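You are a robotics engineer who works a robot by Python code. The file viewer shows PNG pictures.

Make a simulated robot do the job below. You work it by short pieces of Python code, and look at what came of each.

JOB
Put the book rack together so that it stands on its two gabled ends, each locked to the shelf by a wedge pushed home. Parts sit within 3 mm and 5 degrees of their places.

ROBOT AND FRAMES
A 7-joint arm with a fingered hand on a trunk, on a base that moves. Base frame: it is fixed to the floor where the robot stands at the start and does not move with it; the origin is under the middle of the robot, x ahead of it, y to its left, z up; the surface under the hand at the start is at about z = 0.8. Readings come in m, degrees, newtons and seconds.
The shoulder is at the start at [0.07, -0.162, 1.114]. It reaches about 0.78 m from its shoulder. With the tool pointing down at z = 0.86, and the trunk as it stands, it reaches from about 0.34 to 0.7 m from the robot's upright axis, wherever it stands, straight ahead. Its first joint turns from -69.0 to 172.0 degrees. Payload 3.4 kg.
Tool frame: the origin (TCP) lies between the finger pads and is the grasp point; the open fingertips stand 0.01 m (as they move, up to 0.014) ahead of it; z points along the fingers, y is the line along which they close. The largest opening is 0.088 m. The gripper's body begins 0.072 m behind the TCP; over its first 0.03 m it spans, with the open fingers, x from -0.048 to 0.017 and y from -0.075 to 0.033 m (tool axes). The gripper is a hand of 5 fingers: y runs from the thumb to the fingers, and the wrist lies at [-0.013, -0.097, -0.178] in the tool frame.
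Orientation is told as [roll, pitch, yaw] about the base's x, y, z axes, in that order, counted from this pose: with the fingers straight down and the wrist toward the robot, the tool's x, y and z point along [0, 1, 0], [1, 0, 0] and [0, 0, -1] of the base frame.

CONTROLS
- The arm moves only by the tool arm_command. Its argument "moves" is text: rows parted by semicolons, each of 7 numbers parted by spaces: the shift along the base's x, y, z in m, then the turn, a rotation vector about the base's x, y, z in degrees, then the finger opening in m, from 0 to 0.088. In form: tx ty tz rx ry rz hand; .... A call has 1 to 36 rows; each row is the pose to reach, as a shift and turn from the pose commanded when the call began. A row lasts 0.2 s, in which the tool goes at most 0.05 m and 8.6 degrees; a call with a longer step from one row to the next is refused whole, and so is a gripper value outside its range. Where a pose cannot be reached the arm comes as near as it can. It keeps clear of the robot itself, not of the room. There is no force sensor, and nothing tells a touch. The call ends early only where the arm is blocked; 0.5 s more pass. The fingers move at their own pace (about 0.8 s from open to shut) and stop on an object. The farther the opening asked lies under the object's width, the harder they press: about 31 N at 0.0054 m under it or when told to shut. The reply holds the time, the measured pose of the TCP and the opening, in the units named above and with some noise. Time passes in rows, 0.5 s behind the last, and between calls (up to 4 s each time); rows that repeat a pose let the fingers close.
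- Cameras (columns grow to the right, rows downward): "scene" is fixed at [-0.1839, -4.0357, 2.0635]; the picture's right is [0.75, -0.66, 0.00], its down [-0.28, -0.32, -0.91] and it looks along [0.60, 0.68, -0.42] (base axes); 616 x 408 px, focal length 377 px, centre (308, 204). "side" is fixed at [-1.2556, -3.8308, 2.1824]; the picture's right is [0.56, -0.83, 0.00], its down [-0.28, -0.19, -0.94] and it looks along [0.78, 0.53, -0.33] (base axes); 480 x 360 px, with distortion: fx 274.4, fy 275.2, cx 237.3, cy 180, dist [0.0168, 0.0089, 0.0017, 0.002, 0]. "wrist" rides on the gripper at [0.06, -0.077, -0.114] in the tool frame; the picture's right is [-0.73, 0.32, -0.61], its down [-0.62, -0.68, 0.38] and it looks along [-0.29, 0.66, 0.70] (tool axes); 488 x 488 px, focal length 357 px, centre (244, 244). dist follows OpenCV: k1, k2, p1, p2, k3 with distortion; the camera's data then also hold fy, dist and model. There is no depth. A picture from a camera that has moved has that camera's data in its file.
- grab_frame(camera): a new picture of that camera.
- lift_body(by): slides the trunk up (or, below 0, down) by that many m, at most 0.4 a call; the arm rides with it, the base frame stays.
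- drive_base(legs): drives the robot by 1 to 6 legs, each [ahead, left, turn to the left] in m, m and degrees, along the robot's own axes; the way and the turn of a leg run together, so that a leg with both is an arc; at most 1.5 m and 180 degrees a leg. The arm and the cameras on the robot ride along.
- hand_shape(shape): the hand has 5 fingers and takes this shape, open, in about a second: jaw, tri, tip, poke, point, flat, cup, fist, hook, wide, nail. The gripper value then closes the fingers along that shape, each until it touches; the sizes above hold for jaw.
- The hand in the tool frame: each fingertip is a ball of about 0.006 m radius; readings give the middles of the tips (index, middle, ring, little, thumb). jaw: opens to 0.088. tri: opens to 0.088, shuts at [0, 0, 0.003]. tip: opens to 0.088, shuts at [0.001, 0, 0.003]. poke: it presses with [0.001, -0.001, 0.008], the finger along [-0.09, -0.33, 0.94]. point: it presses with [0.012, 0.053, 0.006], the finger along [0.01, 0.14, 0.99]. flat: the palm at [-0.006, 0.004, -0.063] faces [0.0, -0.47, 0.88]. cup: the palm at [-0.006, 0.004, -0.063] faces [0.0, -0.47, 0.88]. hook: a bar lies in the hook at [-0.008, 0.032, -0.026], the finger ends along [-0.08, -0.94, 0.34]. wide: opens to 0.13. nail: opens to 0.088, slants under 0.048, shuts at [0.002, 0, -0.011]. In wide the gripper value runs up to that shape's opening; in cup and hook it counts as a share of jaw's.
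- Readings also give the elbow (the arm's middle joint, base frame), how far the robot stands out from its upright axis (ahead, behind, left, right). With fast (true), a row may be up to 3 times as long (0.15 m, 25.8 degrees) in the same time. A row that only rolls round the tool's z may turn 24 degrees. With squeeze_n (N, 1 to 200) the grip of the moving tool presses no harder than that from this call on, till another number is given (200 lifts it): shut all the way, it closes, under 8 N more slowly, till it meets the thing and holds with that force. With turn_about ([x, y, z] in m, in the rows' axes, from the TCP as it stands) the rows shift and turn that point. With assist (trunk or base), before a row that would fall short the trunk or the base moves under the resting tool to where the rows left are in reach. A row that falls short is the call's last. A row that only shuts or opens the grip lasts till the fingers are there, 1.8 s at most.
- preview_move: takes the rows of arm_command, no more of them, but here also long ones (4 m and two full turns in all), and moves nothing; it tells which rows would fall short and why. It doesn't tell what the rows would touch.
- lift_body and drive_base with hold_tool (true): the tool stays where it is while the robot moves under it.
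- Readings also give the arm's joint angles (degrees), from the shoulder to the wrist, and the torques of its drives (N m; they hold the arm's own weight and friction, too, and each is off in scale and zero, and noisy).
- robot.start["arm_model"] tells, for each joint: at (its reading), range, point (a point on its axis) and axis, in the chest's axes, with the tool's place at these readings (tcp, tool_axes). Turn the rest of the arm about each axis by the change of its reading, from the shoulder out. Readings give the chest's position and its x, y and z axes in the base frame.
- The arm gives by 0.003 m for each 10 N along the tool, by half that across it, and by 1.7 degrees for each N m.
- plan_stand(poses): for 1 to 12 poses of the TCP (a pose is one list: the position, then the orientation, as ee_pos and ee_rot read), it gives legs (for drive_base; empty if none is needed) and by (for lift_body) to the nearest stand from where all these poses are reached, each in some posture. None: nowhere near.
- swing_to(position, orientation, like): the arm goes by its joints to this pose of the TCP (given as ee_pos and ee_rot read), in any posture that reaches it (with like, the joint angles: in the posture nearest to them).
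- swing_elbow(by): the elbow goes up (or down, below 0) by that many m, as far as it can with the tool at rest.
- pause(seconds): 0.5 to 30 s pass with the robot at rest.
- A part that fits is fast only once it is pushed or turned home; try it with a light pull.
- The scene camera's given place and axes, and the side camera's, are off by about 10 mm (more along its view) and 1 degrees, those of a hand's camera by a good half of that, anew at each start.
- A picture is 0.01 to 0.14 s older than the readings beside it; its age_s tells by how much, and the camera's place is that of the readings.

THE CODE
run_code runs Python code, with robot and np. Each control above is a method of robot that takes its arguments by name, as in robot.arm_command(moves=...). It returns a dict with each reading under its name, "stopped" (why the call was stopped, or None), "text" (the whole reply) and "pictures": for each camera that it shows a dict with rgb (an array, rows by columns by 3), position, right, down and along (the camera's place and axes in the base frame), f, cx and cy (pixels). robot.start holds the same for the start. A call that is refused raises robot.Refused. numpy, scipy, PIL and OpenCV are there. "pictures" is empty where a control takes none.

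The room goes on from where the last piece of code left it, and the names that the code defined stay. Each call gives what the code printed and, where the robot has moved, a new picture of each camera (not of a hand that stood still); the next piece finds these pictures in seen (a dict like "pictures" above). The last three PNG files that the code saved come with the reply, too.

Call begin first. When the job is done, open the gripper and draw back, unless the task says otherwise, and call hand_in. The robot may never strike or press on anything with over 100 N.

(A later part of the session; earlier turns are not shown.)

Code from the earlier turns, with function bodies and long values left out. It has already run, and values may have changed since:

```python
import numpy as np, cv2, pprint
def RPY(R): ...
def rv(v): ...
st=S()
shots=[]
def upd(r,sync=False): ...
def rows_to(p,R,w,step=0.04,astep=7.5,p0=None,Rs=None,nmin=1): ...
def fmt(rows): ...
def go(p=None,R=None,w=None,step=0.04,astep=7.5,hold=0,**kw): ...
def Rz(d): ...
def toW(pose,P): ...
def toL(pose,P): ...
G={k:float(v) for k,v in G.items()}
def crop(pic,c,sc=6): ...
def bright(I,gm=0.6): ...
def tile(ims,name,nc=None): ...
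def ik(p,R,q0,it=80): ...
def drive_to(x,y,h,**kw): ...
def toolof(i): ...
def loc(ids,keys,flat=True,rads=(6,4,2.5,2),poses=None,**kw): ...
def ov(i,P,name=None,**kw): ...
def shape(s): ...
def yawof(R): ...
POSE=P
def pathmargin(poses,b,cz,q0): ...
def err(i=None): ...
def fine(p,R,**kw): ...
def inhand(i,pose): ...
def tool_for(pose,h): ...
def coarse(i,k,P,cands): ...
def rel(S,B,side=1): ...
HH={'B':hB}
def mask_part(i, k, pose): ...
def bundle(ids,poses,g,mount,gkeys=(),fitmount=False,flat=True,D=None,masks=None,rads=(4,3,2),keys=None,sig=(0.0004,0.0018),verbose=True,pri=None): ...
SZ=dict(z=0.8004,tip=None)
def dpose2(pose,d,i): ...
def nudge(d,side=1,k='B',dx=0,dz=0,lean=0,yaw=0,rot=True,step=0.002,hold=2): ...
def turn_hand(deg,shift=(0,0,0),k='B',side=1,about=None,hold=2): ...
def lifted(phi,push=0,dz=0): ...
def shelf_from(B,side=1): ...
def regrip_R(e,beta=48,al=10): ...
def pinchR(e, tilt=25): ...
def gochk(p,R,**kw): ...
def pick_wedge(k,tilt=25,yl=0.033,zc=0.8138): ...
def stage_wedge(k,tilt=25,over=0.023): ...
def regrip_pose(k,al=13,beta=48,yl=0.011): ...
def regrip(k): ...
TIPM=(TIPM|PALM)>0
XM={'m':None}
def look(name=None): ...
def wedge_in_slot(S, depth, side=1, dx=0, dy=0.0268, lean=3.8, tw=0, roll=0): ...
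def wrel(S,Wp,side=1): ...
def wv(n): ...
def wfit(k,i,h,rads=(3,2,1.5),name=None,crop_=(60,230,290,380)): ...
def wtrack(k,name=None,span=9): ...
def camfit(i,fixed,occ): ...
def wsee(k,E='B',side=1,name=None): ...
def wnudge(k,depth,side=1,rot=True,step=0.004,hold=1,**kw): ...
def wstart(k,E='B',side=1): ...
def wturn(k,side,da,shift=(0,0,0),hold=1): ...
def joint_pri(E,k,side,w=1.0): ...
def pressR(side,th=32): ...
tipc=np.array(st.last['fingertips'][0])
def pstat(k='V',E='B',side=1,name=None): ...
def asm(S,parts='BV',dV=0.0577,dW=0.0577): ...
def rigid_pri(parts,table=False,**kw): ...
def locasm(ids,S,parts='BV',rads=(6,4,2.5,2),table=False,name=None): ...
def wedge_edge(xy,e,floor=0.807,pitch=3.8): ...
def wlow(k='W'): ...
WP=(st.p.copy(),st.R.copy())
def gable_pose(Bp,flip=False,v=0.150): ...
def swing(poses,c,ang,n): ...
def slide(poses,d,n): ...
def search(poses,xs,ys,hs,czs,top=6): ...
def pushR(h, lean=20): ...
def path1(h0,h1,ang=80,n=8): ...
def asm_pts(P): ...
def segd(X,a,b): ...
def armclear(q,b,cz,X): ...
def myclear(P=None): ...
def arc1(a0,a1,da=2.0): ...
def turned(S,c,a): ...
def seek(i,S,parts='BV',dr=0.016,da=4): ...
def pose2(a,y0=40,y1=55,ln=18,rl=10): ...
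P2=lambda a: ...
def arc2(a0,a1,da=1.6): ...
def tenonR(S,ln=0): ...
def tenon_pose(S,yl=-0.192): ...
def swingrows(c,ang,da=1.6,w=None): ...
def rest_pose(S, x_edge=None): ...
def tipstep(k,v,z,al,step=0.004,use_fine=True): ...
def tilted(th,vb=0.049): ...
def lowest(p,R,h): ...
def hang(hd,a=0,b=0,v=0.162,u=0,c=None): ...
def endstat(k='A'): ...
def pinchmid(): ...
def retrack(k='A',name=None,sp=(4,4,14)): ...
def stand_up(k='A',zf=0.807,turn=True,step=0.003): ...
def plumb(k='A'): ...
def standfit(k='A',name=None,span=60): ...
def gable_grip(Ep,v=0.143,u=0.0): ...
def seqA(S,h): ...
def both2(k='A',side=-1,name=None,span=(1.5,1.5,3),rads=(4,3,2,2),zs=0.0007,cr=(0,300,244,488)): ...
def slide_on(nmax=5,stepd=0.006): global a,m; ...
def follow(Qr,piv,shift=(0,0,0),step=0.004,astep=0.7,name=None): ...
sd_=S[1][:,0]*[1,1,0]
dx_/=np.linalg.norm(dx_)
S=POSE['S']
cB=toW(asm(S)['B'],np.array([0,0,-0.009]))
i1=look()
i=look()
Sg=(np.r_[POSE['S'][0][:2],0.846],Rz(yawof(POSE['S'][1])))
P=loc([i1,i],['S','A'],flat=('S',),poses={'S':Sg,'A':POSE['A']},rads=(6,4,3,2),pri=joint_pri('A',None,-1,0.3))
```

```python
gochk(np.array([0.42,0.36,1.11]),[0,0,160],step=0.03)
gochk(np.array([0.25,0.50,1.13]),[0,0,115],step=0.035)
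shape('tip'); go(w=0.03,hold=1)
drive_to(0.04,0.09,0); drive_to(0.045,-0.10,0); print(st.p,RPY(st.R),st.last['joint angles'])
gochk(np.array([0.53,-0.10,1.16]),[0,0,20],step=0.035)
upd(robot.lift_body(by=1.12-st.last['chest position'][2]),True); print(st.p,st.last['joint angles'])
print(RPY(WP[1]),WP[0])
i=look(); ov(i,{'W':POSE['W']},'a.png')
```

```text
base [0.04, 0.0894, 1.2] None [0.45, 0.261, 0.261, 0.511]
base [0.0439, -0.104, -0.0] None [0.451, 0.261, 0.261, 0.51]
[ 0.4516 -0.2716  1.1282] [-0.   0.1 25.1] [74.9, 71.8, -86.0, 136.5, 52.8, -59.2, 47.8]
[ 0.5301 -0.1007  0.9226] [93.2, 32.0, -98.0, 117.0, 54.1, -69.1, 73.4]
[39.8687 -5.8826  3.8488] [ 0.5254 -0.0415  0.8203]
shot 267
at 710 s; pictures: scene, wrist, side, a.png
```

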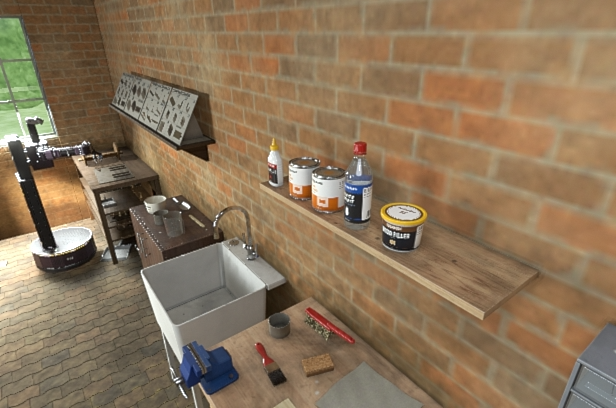

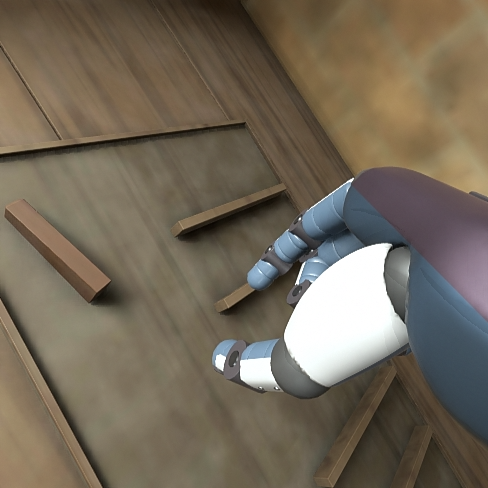

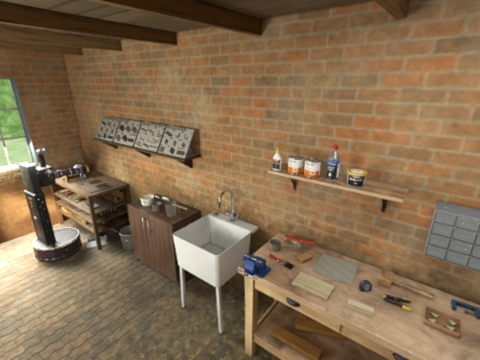

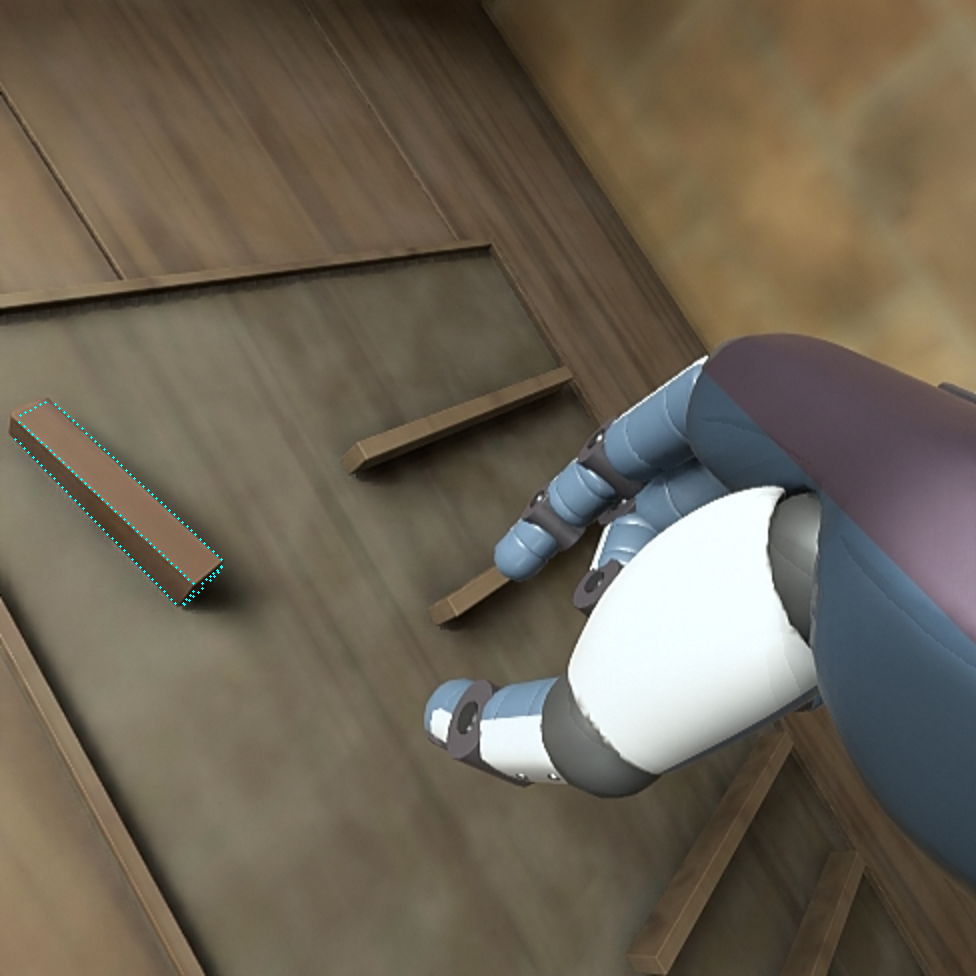

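```python
i0=i
def edge_pri(P,g,m):
    ps=P['W']; return np.array([(toW(ps,np.array([-G['w1']/2,0,0]))[2]-0.807)/0.0006,(toW(ps,np.array([-G['w0']/2,G['wL'],0]))[2]-0.807)/0.0006,ps[1][2,2]/0.005])
P=loc([i0],['W'],flat=False,rads=(6,4,2.5,2),pri=edge_pri); POSE['W']=P['W']
def wpick_pose(tilt=38,yl=0.0115):
    o,R=POSE['W']; e=np.degrees(np.arctan2(R[1,1],R[0,1])); Rt=pinchR(e,tilt); c=toW(POSE['W'],np.array([0,yl,0])); c[2]=0.8168
    return c-Rt@[0.0005,0,0.003],Rt
pw,Rw=wpick_pose(); print(pw,RPY(Rw))
upd(robot.lift_body(by=1.08-st.last['chest position'][2]),True)
gochk(pw+[0,-0.01,0.06],Rw,step=0.02,astep=6,hold=2); i1=look()
P=loc([i0,i1],['W'],flat=False,rads=(5,3,2),pri=edge_pri); POSE['W']=P['W']; pw,Rw=wpick_pose()
fine(pw+[0,0,0.022],Rw,step=0.012,hold=1); fine(pw+[0,0,0.003],Rw,step=0.006,hold=1); i=look(); print(err()[0],st.last['joint torques'][:4])
P=loc([i],['W'],flat=False,rads=(4,3,2),pri=edge_pri); h=inhand(i,P['W']); print('tips',toL(h,np.array(st.last['fingertips']))[[0,4]].round(4)); ov(i,{'W':P['W']},'a.png'); POSE['W']=P['W']
```

```text
W [ 0.5275 -0.0499  0.8169] [-90.45 -86.17  98.53]
[ 0.5262 -0.0408  0.8189] [38.      0.      8.0757]
shot 268
W [ 0.5279 -0.05    0.8167] [-90.44 -86.25  98.52]
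shot 269
[-0.0009  0.0011  0.0003] [11.94, 0.47, 5.54, 1.16]
W [ 0.5272 -0.0509  0.817 ] [-88.01 -86.09  95.84]
tips [[ 0.0028  0.0123 -0.0222]
 [ 0.0046  0.0107  0.0199]]
at 716 s; pictures: scene, wrist, side, a.png
```

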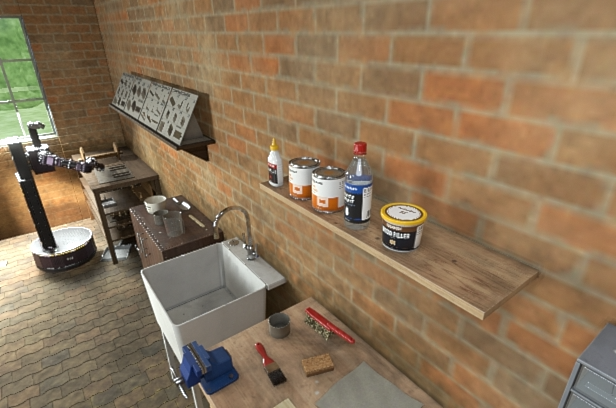

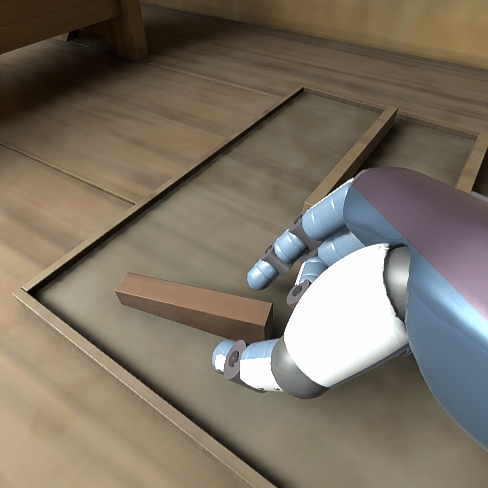

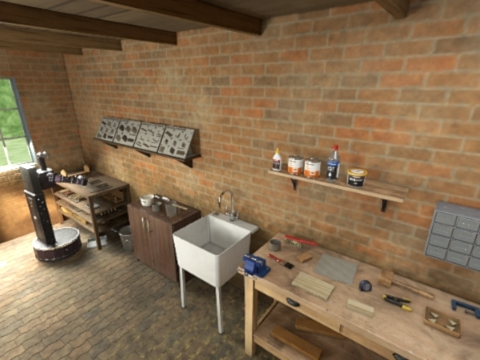

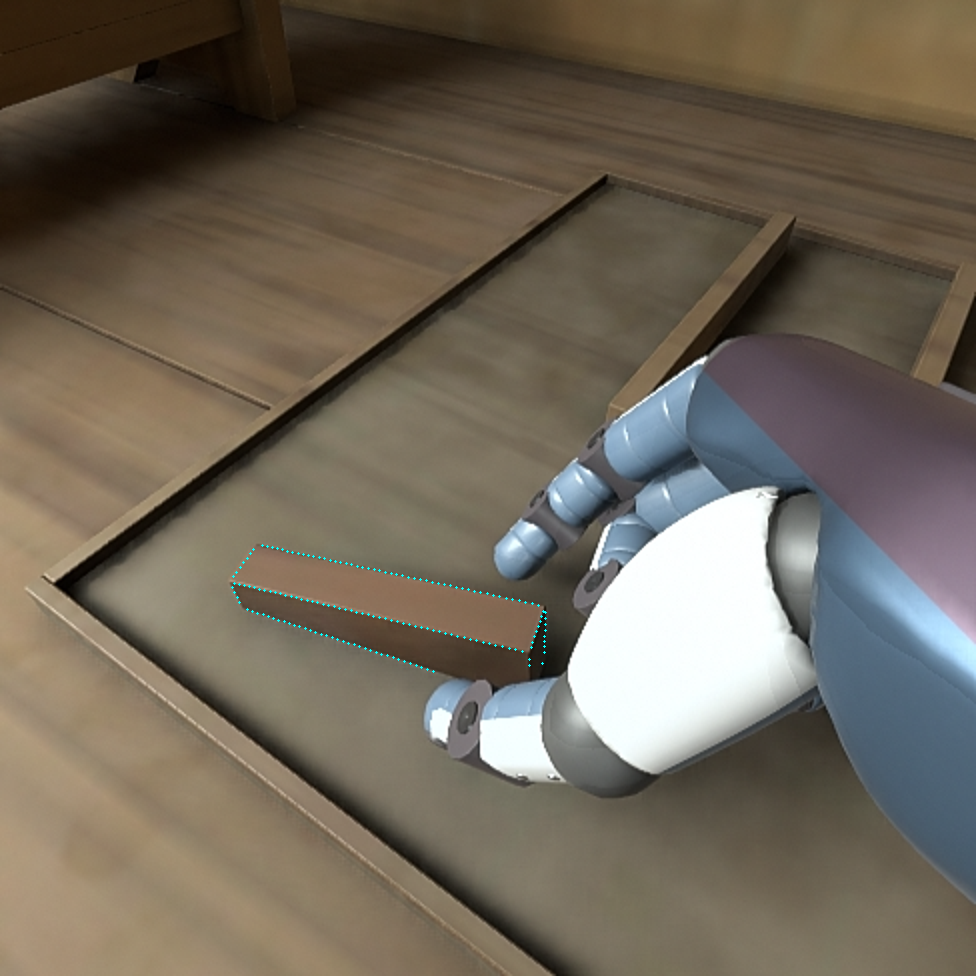

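```python
c_=toL(h,np.array(st.last['fingertips']))[[0,4]].mean(0)
go(st.p-POSE['W'][1]@(c_-[0.0003,0.0115,0]),step=0.002,hold=1); i=look(); print(err()[0],st.last['joint torques'][:4])
P=loc([i],['W'],flat=False,rads=(4,3,2),pri=edge_pri); h=inhand(i,P['W']); print('tips',toL(h,np.array(st.last['fingertips']))[[0,4]].round(4))
go(w=0.02,hold=1); go(w=0.0,hold=3,squeeze_n=10); print(st.last['width'],st.last['fingertips'][0],st.last['fingertips'][4])
go(st.p+[0,0,0.02],step=0.005); go(st.p+[0,0,0.04],step=0.015,hold=1)
XM['m']=TIPM; HH['W']=h; i=wtrack('W',name='a.png',span=12)
```

```text
shot 270
[0.     0.0024 0.0002] [11.97, 1.27, 5.5, 1.24]
W [ 0.528  -0.0503  0.8172] [-88.22 -85.9   96.06]
tips [[-0.0007  0.0129 -0.0214]
 [ 0.0011  0.0113  0.0207]]
0.0062 [0.0015, 0.0089, 0.004] [-0.0006, -0.0105, 0.002]
shot 271
 rms 0.26 n 127 tips [[-0.0026, 0.0128, -0.0093], [-0.0017, 0.0123, 0.01]] tip in tool [ 0.0468 -0.0059  0.0429] turn [ 0.7  1.6 -2.3]
at 722 s; pictures: scene, wrist, side, a.png
```

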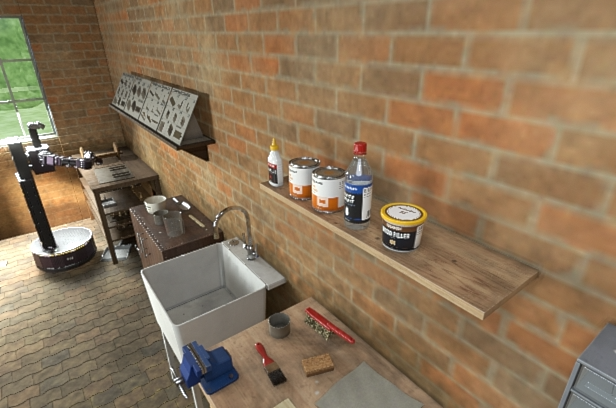

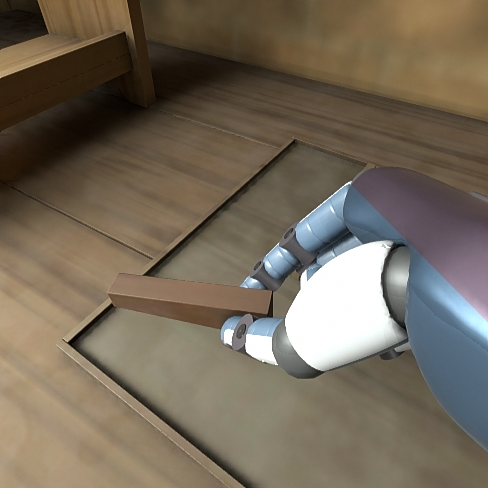

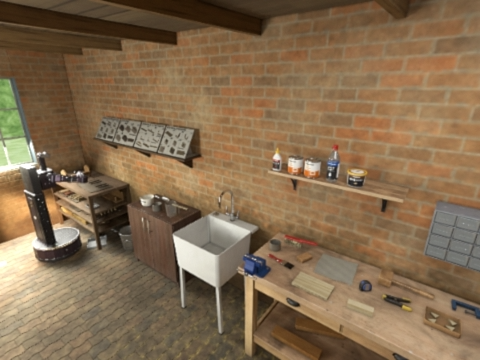

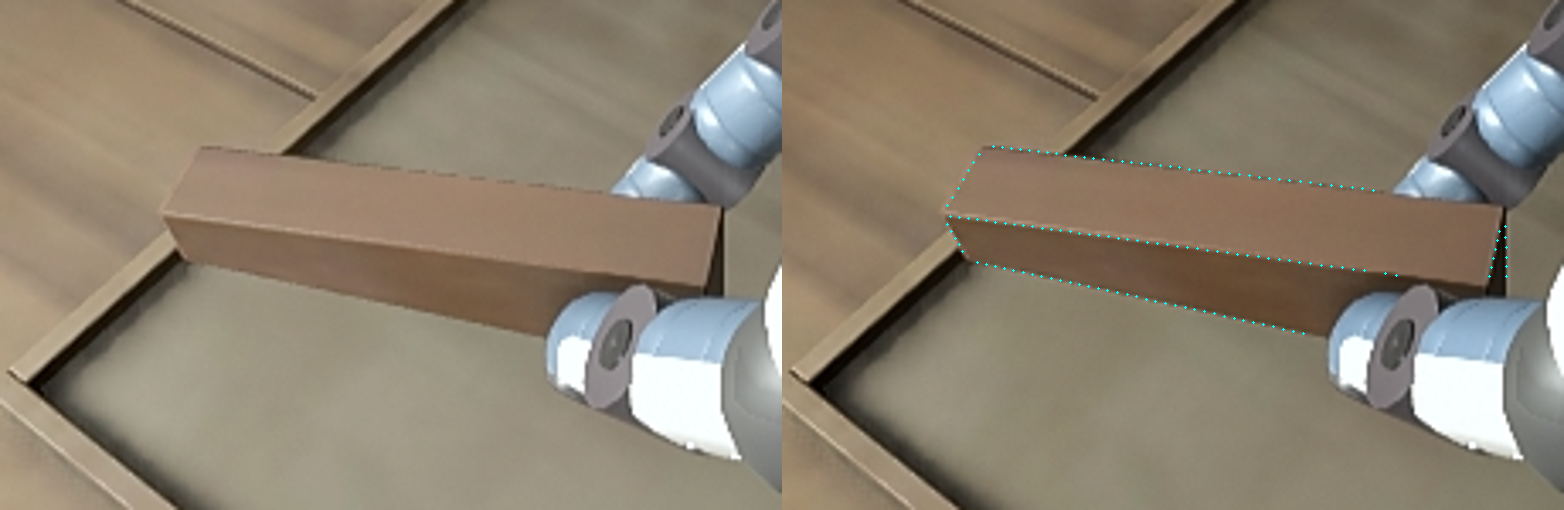

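```python
S=POSE['S']
ps=[tool_for(wedge_in_slot(S,d,-1),HH['W']) for d in (-0.04,-0.01,0.02,0.045)]
print(ps[1][0],RPY(ps[1][1]))
for bb in [(-0.081,0.226,0),(-0.09,0.20,0),(-0.09,0.16,0),(-0.06,0.12,0)]:
    for cz in (1.12,1.17,1.22):
        q,e,m_=ik(Rz(bb[2]).T@(ps[0][0]-[bb[0],bb[1],cz]),Rz(bb[2]).T@ps[0][1],[98,19,-118,107,21,-33,31])
        m_,qs=pathmargin(ps,bb,cz,q); print(bb,cz,round(m_),qs[0],qs[-1])
gochk(st.p+[0,-0.02,0.07],st.R,step=0.025)
upd(robot.lift_body(by=1.17-st.last['chest position'][2]),True)
gochk(np.array([0.52,-0.06,1.03]),[0,-10,20],step=0.03,astep=5)
gochk(np.array([0.52,-0.06,1.02]),[-25,-5,55],step=0.03,astep=5)
gochk(np.array([0.51,-0.06,1.02]),ps[0][1],step=0.03,astep=5,hold=1)
i=wtrack('W',name='a.png',span=12); print(st.last['text'])
```

```text
[0.453  0.3227 0.9381] [-50.7275  -5.2487  85.339 ]
(-0.081, 0.226, 0) 1.12 27 [ 79.  24. -85. 113.  28. -54.   3.] [ 60.  23. -78. 108.  17. -51.  -6.]
(-0.081, 0.226, 0) 1.17 28 [ 67.  23. -81. 110.  21. -53.  -2.] [ 49.  21. -74. 103.  11. -46. -12.]
(-0.081, 0.226, 0) 1.22 32 [ 57.  22. -78. 106.  15. -49.  -7.] [ 41.  19. -70.  96.   7. -39. -17.]
(-0.09, 0.2, 0) 1.12 27 [ 79.  19. -85. 107.  28. -54.   3.] [ 61.  18. -79. 103.  16. -50.  -6.]
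(-0.09, 0.2, 0) 1.17 28 [ 68.  18. -82. 105.  21. -53.  -2.] [ 51.  16. -75.  97.  11. -45. -11.]
(-0.09, 0.2, 0) 1.22 32 [ 58.  17. -78. 101.  15. -49.  -7.] [ 43.  14. -72.  90.   6. -39. -16.]
(-0.09, 0.16, 0) 1.12 26 [ 80.  12. -87. 102.  27. -55.   5.] [ 62.  11. -81.  97.  15. -51.  -3.]
(-0.09, 0.16, 0) 1.17 27 [ 69.  11. -83.  99.  20. -54.  -0.] [ 52.   9. -77.  91.   9. -46.  -9.]
(-0.09, 0.16, 0) 1.22 30 [ 59.  10. -79.  95.  13. -50.  -6.] [ 45.   7. -74.  84.   4. -39. -12.]
(-0.06, 0.12, 0) 1.12 22 [ 84.   5. -91. 102.  25. -59.  14.] [ 63.   4. -85.  97.  11. -57.   3.]
(-0.06, 0.12, 0) 1.17 22 [ 71.   5. -87.  99.  16. -59.   7.] [ 52.   3. -80.  91.   4. -52.  -4.]
(-0.06, 0.12, 0) 1.22 25 [ 58.   4. -82.  95.   9. -56.  -1.] [ 44.   2. -77.  84.  -2. -44.  -8.]
shot 272
 rms 0.20 n 123 tips [[-0.0006, 0.0125, -0.0089], [-0.0014, 0.0127, 0.0103]] tip in tool [ 0.0442 -0.006   0.0444] turn [ 2.3  1.9 -0.1]
time: 730.9
ee_pos: [0.5089, -0.0594, 1.0223]
ee_rot: [-50.4, -5.6, 85.7]
width: 0.0068
shape: tip
fingertips: [[0.0007, 0.009, 0.0033], [-0.0065, -0.0022, -0.0485], [-0.0207, -0.0039, -0.0549], [-0.0309, -0.0044, -0.0591], [-0.001, -0.0101, 0.0026]]
joint angles: [108.5, 30.2, -118.7, 133.8, 14.0, -51.5, 42.3]
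joint torques: [11.33, 0.33, 4.65, -0.95, -0.61, -0.11, -0.02]
elbow: [0.384, -0.3954, 1.2479]
joints allow a turn about the tool's z of: [30.0, -50.0]
trunk travel left (down, up): [-0.656, 0.284]
robot x, y, heading: [0.0439, -0.104, -0.0]
stands out: [0.478, 0.261, 0.261, 0.367]
chest position: [0.0453, -0.1007, 1.1702]
chest axes: [[1.0, -0.0014, -0.0008], [0.0014, 1.0, 0.0013], [0.0008, -0.0013, 1.0]]
at 731 s; pictures: scene, wrist, side, a.png
```

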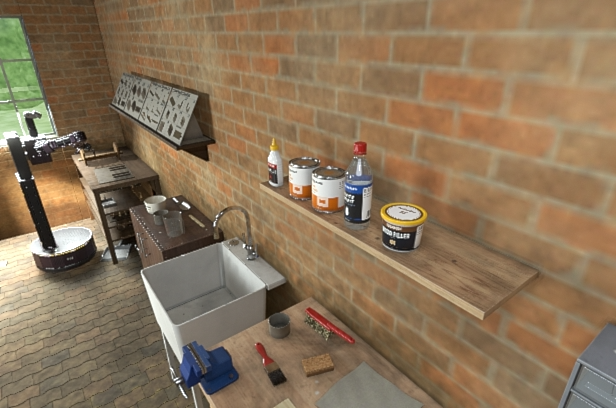

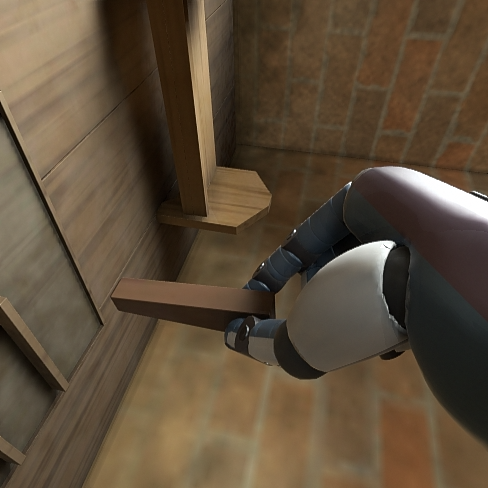

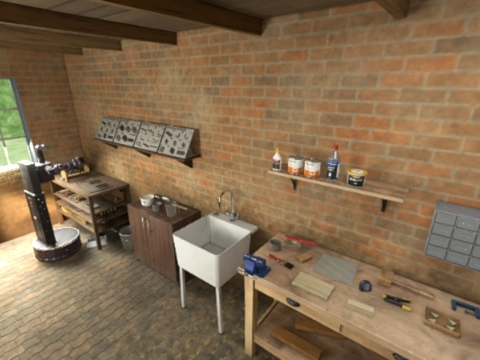

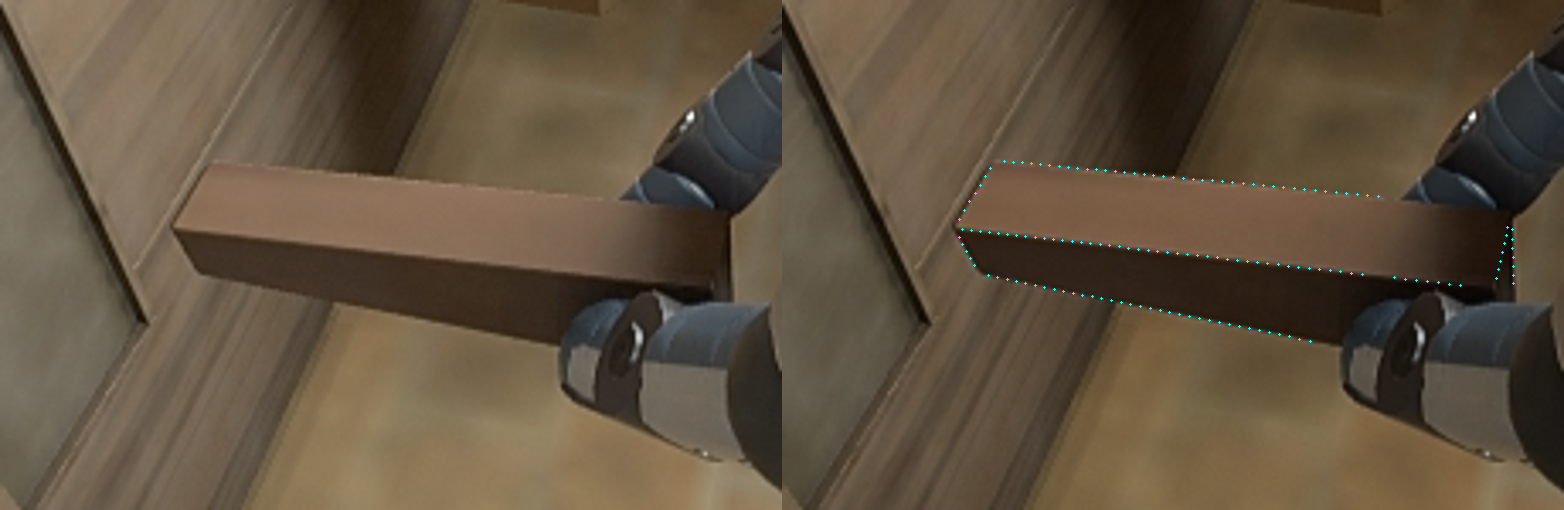

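```python
gochk(np.array([0.57,-0.04,1.07]),st.R,step=0.025)
drive_to(-0.085,-0.10,0); drive_to(-0.085,0.215,0); print(st.p)
i0=wtrack('W',span=12)
p_,R_=tool_for(wedge_in_slot(POSE['S'],-0.03,-1,dy=0.045),HH['W'])
gochk(np.r_[p_[:2],1.06],st.R,step=0.02); gochk(p_+[0,0,0.03],R_,step=0.02,hold=2); i1=wtrack('W',span=12)
gochk(p_,R_,step=0.015,hold=2); i=wtrack('W',span=12)
P={k:POSE[k] for k in 'SAW'}
P=loc([i1,i],['S','A'],flat=('S',),poses=P,rads=(8,5,3,2,1.5),pri=joint_pri('A',None,-1,0.2)); print(bundle.rms,bundle.n); rel(P['S'],P['A'],-1); ov(i,P,'a.png'); POSE.update(P); wrel(P['S'],P['W'],-1); print(st.last['joint angles'])
```

```text
base [-0.0803, -0.0956, -0.2] None [0.537, 0.261, 0.261, 0.342]
base [-0.0838, 0.2121, -0.2] None [0.538, 0.261, 0.261, 0.341]
[0.4389 0.2715 1.0712]
shot 273
 rms 0.14 n 123 tips [[-0.001, 0.0125, -0.0091], [-0.001, 0.0117, 0.0098]] tip in tool [0.047  0.0006 0.0432] turn [ 3.4 -3.3  5.9]
shot 274
 rms 0.33 n 123 tips [[0.0, 0.0122, -0.0085], [-0.001, 0.0123, 0.0107]] tip in tool [ 0.0455 -0.0009  0.0448] turn [-1.7  0.1 -2.6]
shot 275
 rms 0.40 n 127 tips [[-0.0002, 0.0124, -0.0087], [-0.0017, 0.0125, 0.0109]] tip in tool [ 0.0444 -0.0042  0.0449] turn [-2.5 -0.6 -2.3]
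S [0.6346 0.31   0.8456] [  0.01  -0.   -93.62]
A [0.475  0.3203 0.8008] [90.    0.   87.59]
0.35036124531824125 732
  mouth: side 0.35 gap 0.96 up 0.27 mm | lean 0.01 roll -0.00 yaw 1.22
  tip: side -6.57 out 42.48 depth -34.06 | head: side -0.87 out 49.66 high 106.99 | lean 5.42 roll 4.78 twist 6.11
[100.9, 14.8, -120.6, 109.6, 14.5, -38.4, 35.1]
at 741 s; pictures: scene, wrist, side, a.png
```

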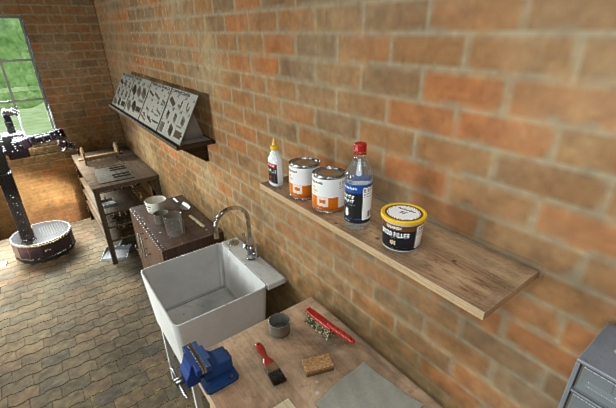

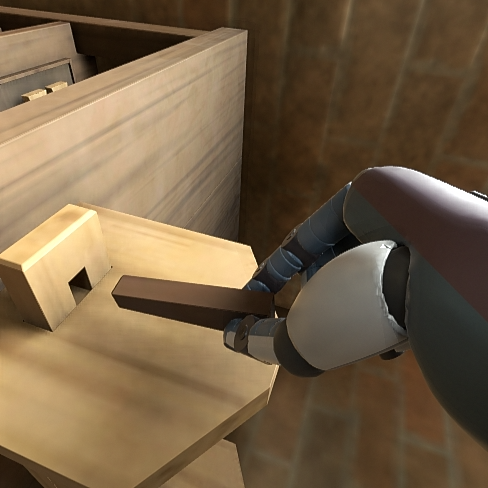

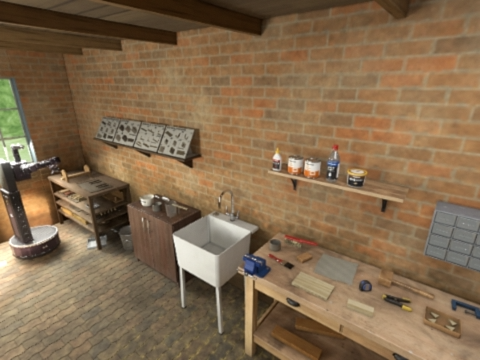

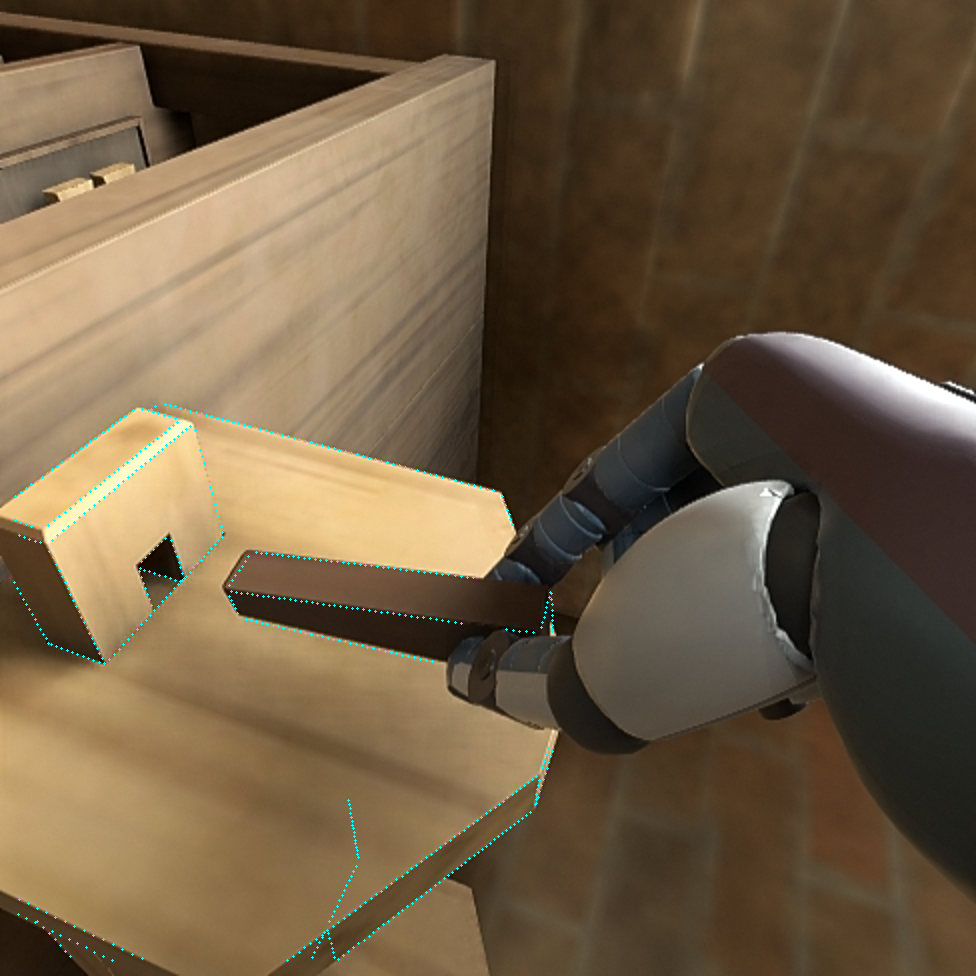

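```python
Q=POSE['S'][1]@Rz(180); up=Q[:,2]
t,a=wsee('W','A',-1)
wnudge('W',-0.012,-1,dy=0.0272,step=0.008); t,a=wsee('W','A',-1)
wnudge('W',-0.005,-1,dy=0.0272,step=0.004,tw=-1); t,a=wsee('W','A',-1)
for n in range(6):
    okrot=abs(a[1])<2.2 and abs(a[2]+1)<2.2 and abs(a[0]+3.8)<3
    if okrot and abs(t[0])<0.0009 and abs(t[1]-0.0272)<0.0025 and t[2]<0.003: break
    wnudge('W',-0.002 if okrot else -0.003,-1,rot=not okrot,dy=0.0272,step=0.002,tw=-1); t,a=wsee('W','A',-1)
else: print('not aligned')
if abs(t[0])<0.0012:
    go(st.p+Q@[-t[0]*0.8,0,-t[2]-0.0015],step=0.002,hold=1); t,a=wsee('W','A',-1,'a.png')
```

```text
tip: side -6.31 out 42.81 depth -33.21 | head: side -0.46 out 49.66 high 106.15 | lean 5.16 roll 4.89 twist 6.10
     fit 0.4 127 0.35 cam [-0.   0.2 -0.8] T [12.91, -0.01, 5.51, -1.14]
  tip: side -0.93 out 27.84 depth -10.86 | head: side 0.99 out 31.45 high 84.24 | lean 2.88 roll 1.50 twist -0.45
     fit 0.36 123 0.39 cam [-0.2 -0.6  0.2] T [13.61, 0.76, 5.47, -0.2]
  tip: side 0.72 out 26.94 depth -4.67 | head: side -0.70 out 32.11 high 77.94 | lean 4.07 roll -1.19 twist -2.81
     fit 0.29 121 0.37 cam [-0.8 -0.   0. ] T [13.48, 0.42, 5.75, -0.65]
  tip: side 0.90 out 26.64 depth -2.12 | head: side -0.54 out 31.80 high 75.41 | lean 4.05 roll -1.18 twist -2.75
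     fit 0.29 121 0.35 cam [ 0.6  0.3 -0.3] T [13.47, 0.74, 5.39, -0.28]
  tip: side -0.53 out 27.80 depth 1.44 | head: side -0.60 out 32.10 high 71.92 | lean 3.42 roll -0.12 twist -3.30
     fit 0.32 119 0.36 cam [ 0.  -0.6  0.3] T [13.61, -0.39, 5.55, -0.23]
at 745 s; pictures: scene, wrist, side, a.png
```

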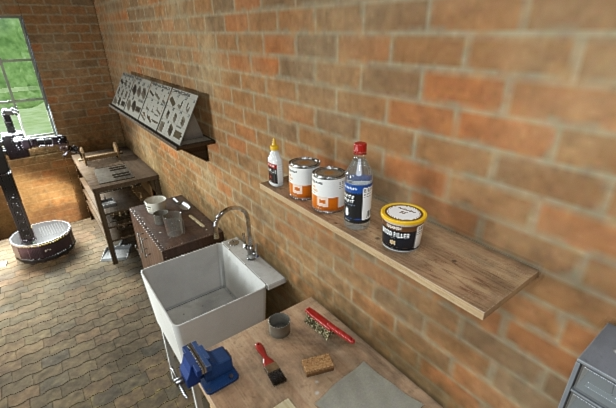

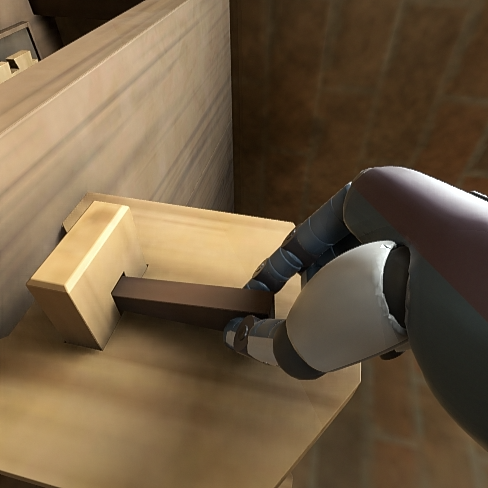

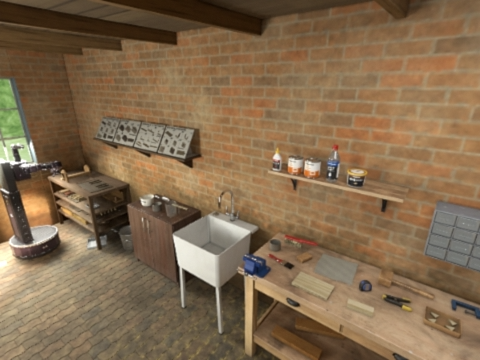

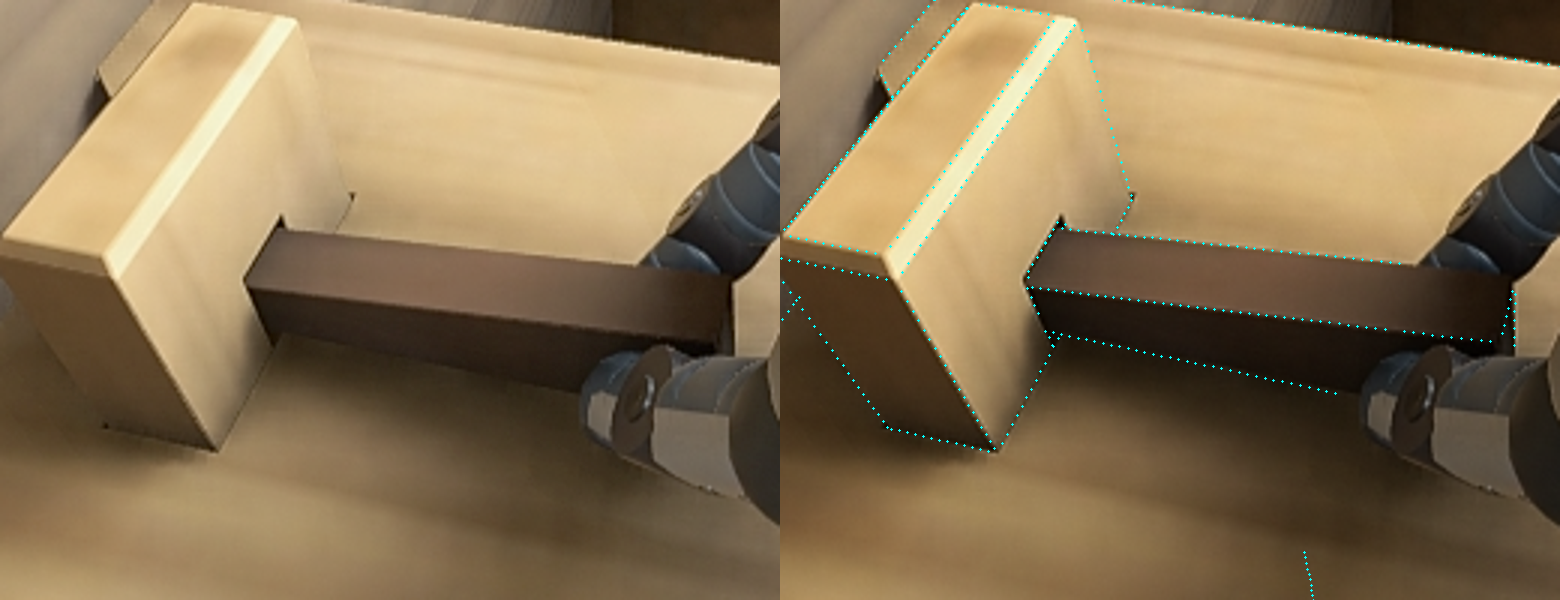

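```python
wturn('W',-1,[0,0,1.5],shift=(0.0002,-0.0006,-0.005))
def headhigh():
    i=look(); p,Rt=toolof(i); tp=(p+np.array(st.last['fingertips'])[[0,4]]@Rt.T).mean(0); hh_=(tp-POSE['S'][0])@up-G['sT']+0.0125
    print('head ~%.1f'%(hh_*1e3),'err',err(i)[0].round(4),'T',st.last['joint torques'][:4],st.last['fingertips'][0],st.last['fingertips'][4]); return i,hh_,err(i)[0][2]
i,hh_,ez=headhigh()
for n in range(5):
    if ez>0.0035 or hh_<0.036: break
    go(st.p+Q@[0,-0.0006,-0.007],step=0.0035,hold=0); i,hh_,ez=headhigh()
tile([bright(crop(shots[i],(60,180,320,400),3.5),0.8)],'a.png')
```

```text
shot 281
head ~67.3 err [ 0.0009 -0.0017  0.0003] T [13.81, 0.41, 5.46, -0.45] [0.0007, 0.009, 0.0033] [0.0001, -0.0107, 0.0026]
shot 282
head ~60.8 err [ 0.0011 -0.0017  0.0005] T [13.63, 0.51, 5.3, -0.34] [0.0007, 0.009, 0.0033] [0.0001, -0.0107, 0.0026]
shot 283
head ~53.0 err [ 0.0004 -0.0006  0.0003] T [13.38, 0.3, 5.46, -0.07] [0.0007, 0.009, 0.0033] [0.0001, -0.0107, 0.0026]
shot 284
head ~45.2 err [ 0.0009 -0.0022 -0.0009] T [13.34, 0.4, 5.72, -0.22] [0.0007, 0.009, 0.0033] [0.0001, -0.0107, 0.0026]
shot 285
head ~39.2 err [ 0.0007 -0.0014  0.0002] T [13.55, -0.58, 5.52, -0.07] [0.0007, 0.009, 0.0033] [0.0001, -0.0107, 0.0026]
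shot 286
head ~33.6 err [-0.0001 -0.0018  0.0017] T [12.58, -0.07, 4.83, -0.34] [0.0007, 0.009, 0.0033] [0.0001, -0.0107, 0.0026]
at 750 s; pictures: scene, wrist, side, a.png
```

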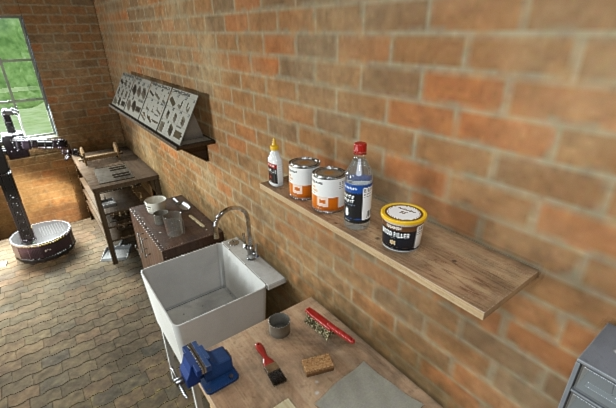

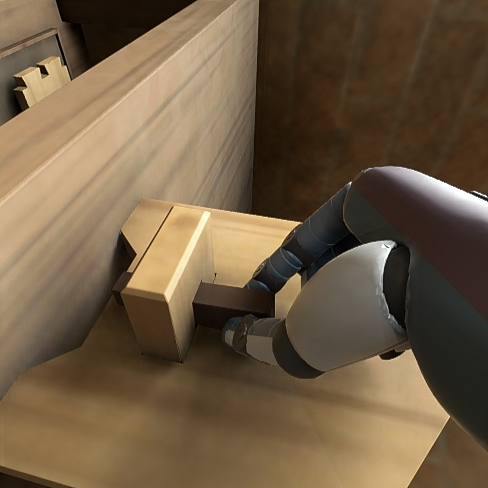

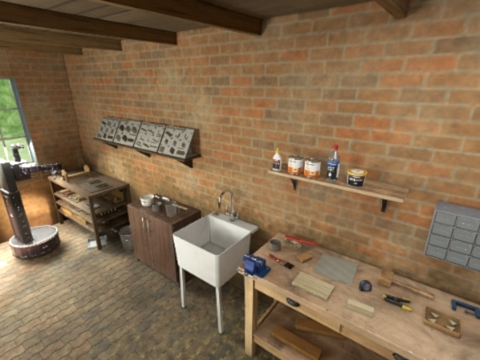

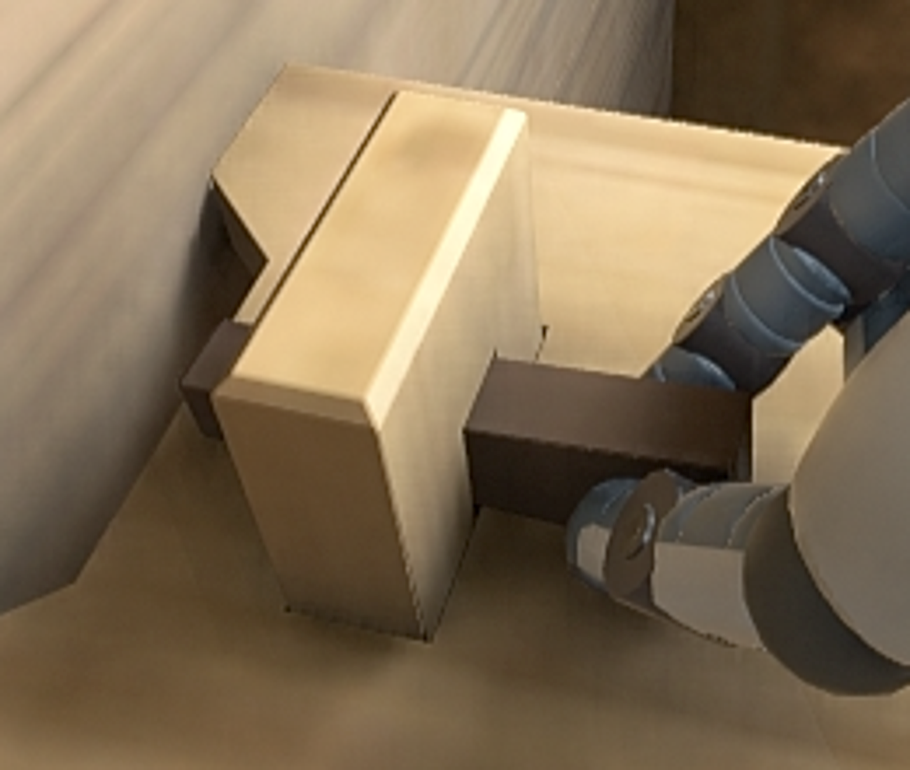

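```python
go(st.p-up*0.002,step=0.002,hold=1); headhigh()
go(w=0.035,hold=2); XM['m']=None
go(st.p+up*0.03-st.R[:,2]*0.03,step=0.015,hold=1); i0=look()
P={k:POSE[k] for k in 'SA'}; P['W'],s=coarse(i0,'W',{**P,'W':wedge_in_slot(P['S'],0.042,-1,dy=0.0245)},[wedge_in_slot(P['S'],d,-1,dy=0.0245) for d in np.arange(0.034,0.052,0.0005)])
go(st.p+[-0.05,0,0.05],step=0.03); shape('poke')
Rp=pressR(-1); print(RPY(Rp))
gochk(np.array([0.38,0.32,0.99]),Rp,step=0.03); tipc=np.array(st.last['fingertips'][0])
gochk(P['W'][0]+up*0.03+Q[:,1]*0.012-Rp@tipc,Rp,step=0.02,hold=1); i=look()
P=loc([i0,i],['S','A','W'],flat=('S',),rads=(6,4,2.5,1.5),poses=P,pri=joint_pri('A','W',-1,0.5)); POSE.update(P)
rel(P['S'],P['A'],-1); wrel(P['S'],P['W'],-1); print(bundle.rms,st.last['joint angles'],tipc)
tile([bright(crop(shots[i],(60,160,360,488),2.3),0.7),ov(i,P,crop=(60,160,360,488),sc=2.3)],'a.png')
```

```text
shot 287
head ~32.1 err [ 0.0004 -0.0018  0.002 ] T [10.59, 0.08, 3.32, 0.02] [0.0007, 0.009, 0.0033] [0.0001, -0.0107, 0.0026]
shot 288
[ -0.0041 -32.0142  -3.6193]
UNREACH would fall short: row 7, 8, 9 (row 7: the arm would meet the robot's body; short by 0.001 m and 4.0 degrees; the last pose is in reach with the trunk moved by -0.1 m; with assist the robot looks for a place from which the rows are in reach)
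fingertips at the last pose, as now bent (base frame): [[0.387, 0.321, 0.989], [0.359, 0.313, 1.018], [0.351, 0.3, 1.023], [0.347, 0.288, 1.025], [0.365, 0.329
Traceback (most recent call last):
  File "code168", line 7, in <module>
    gochk(np.array([0.38,0.32,0.99]),Rp,step=0.03); tipc=np.array(st.last['fingertips'][0])
    ~~~~~^^^^^^^^^^^^^^^^^^^^^^^^^^^^^^^^^^^^^^^^^
  File "code68", line 7, in gochk
    if not t.startswith('every'): print('UNREACH',t[:400]); raise RuntimeError('unreachable')
                                                            ^^^^^^^^^^^^^^^^^^^^^^^^^^^^^^^^^
RuntimeError: unreachable
at 757 s; pictures: scene, wrist, side
```

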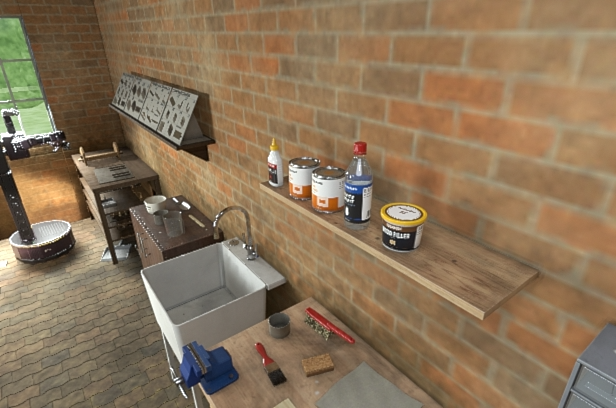

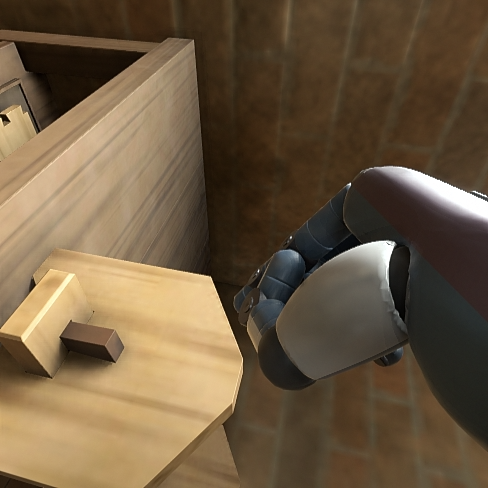

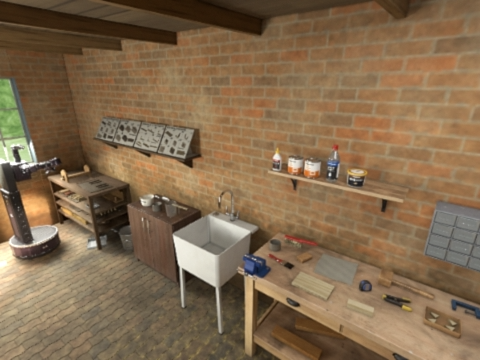

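```python
print(st.p,RPY(st.R),st.last['chest position'])
tipc=np.array([0.0012,0.0012,0.002])
for yw in (0,8,15):
    Rp_=Rz(yw)@pressR(-1)
    rows=rows_to(np.array([0.42,0.32,0.98]),Rp_,st.w,step=0.06,astep=10)
    rows+=[(P['W'][0]+up*d+Q[:,1]*o-Rp_@tipc,Rp_,st.w) for d,o in ((0.03,0.012),(0.006,0),(-0.012,0),(-0.025,0))]
    print(yw,robot.preview_move(moves=fmt(rows))['text'][:260])
```

```text
[0.3817 0.3207 0.9821] [-50.9275  -5.8246  88.0719] [-0.0851, 0.2096, 1.1626]
0 every row is in reach
fingertips at the last pose, as now bent (base frame): [[0.46, 0.321, 0.872], [0.432, 0.314, 0.9], [0.425, 0.3, 0.906], [0.421, 0.288, 0.907], [0.439, 0.329, 0.901]]
8 every row is in reach
fingertips at the last pose, as now bent (base frame): [[0.46, 0.321, 0.872], [0.433, 0.31, 0.9], [0.428, 0.296, 0.906], [0.425, 0.284, 0.907], [0.437, 0.327, 0.901]]
15 every row is in reach
fingertips at the last pose, as now bent (base frame): [[0.46, 0.322, 0.872], [0.435, 0.308, 0.9], [0.431, 0.293, 0.906], [0.43, 0.28, 0.907], [0.437, 0.324, 0.901]]
at 757 s; pictures: scene, wrist, side
```

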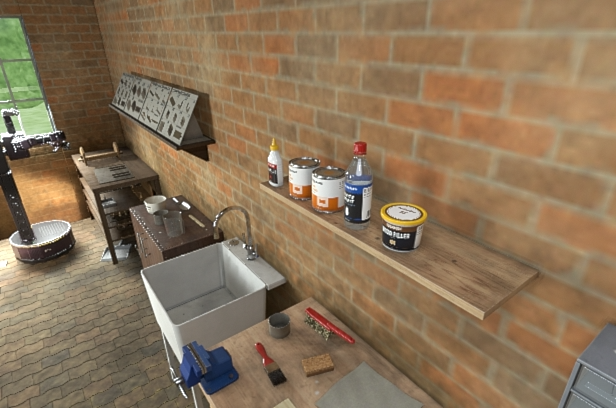

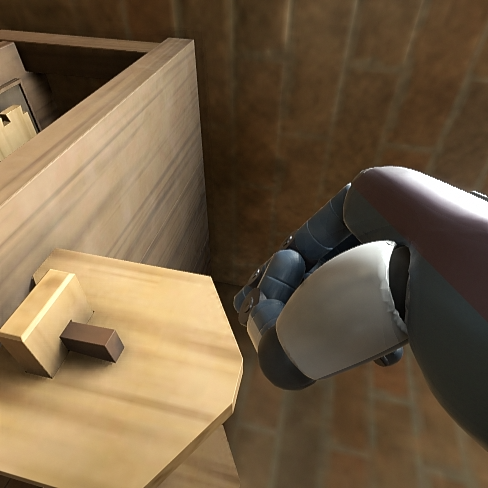

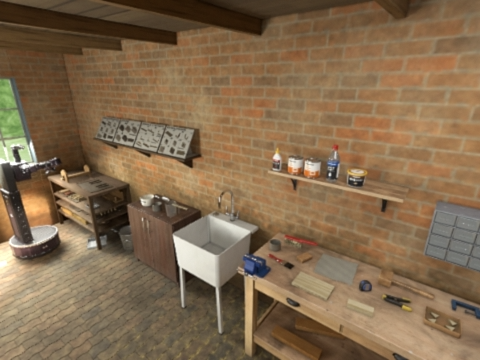

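```python
Rp=Rz(4)@pressR(-1)
gochk(np.array([0.42,0.32,0.98]),Rp,step=0.03); tipc=np.array(st.last['fingertips'][0])
gochk(P['W'][0]+up*0.03+Q[:,1]*0.012-Rp@tipc,Rp,step=0.02,hold=1); i=look()
P=loc([i0,i],['S','A','W'],flat=('S',),rads=(6,4,2.5,1.5),poses=P,pri=joint_pri('A','W',-1,0.5)); POSE.update(P)
rel(P['S'],P['A'],-1); wrel(P['S'],P['W'],-1); print(bundle.rms,st.last['joint angles'],tipc)
tile([bright(crop(shots[i],(60,160,360,488),2.3),0.7),ov(i,P,crop=(60,160,360,488),sc=2.3)],'a.png')
```

```text
shot 289
S [0.6346 0.3111 0.8451] [  0.    0.  -93.4]
A [0.475  0.3202 0.8005] [89.61  0.15 87.34]
W [0.4546 0.3201 0.8968] [-91.94   4.92 175.94]
  mouth: side -0.07 gap 1.25 up 0.43 mm | lean -0.39 roll 0.15 yaw 0.74
  tip: side 0.73 out 23.83 depth 39.50 | head: side -1.69 out 30.16 high 33.69 | lean 4.93 roll -1.91 twist -0.58
0.3835155455574972 [107.4, -13.7, -137.4, 102.1, 34.0, -80.1, 142.8] [0.0024 0.0012 0.0018]
at 761 s; pictures: scene, wrist, side, a.png
```

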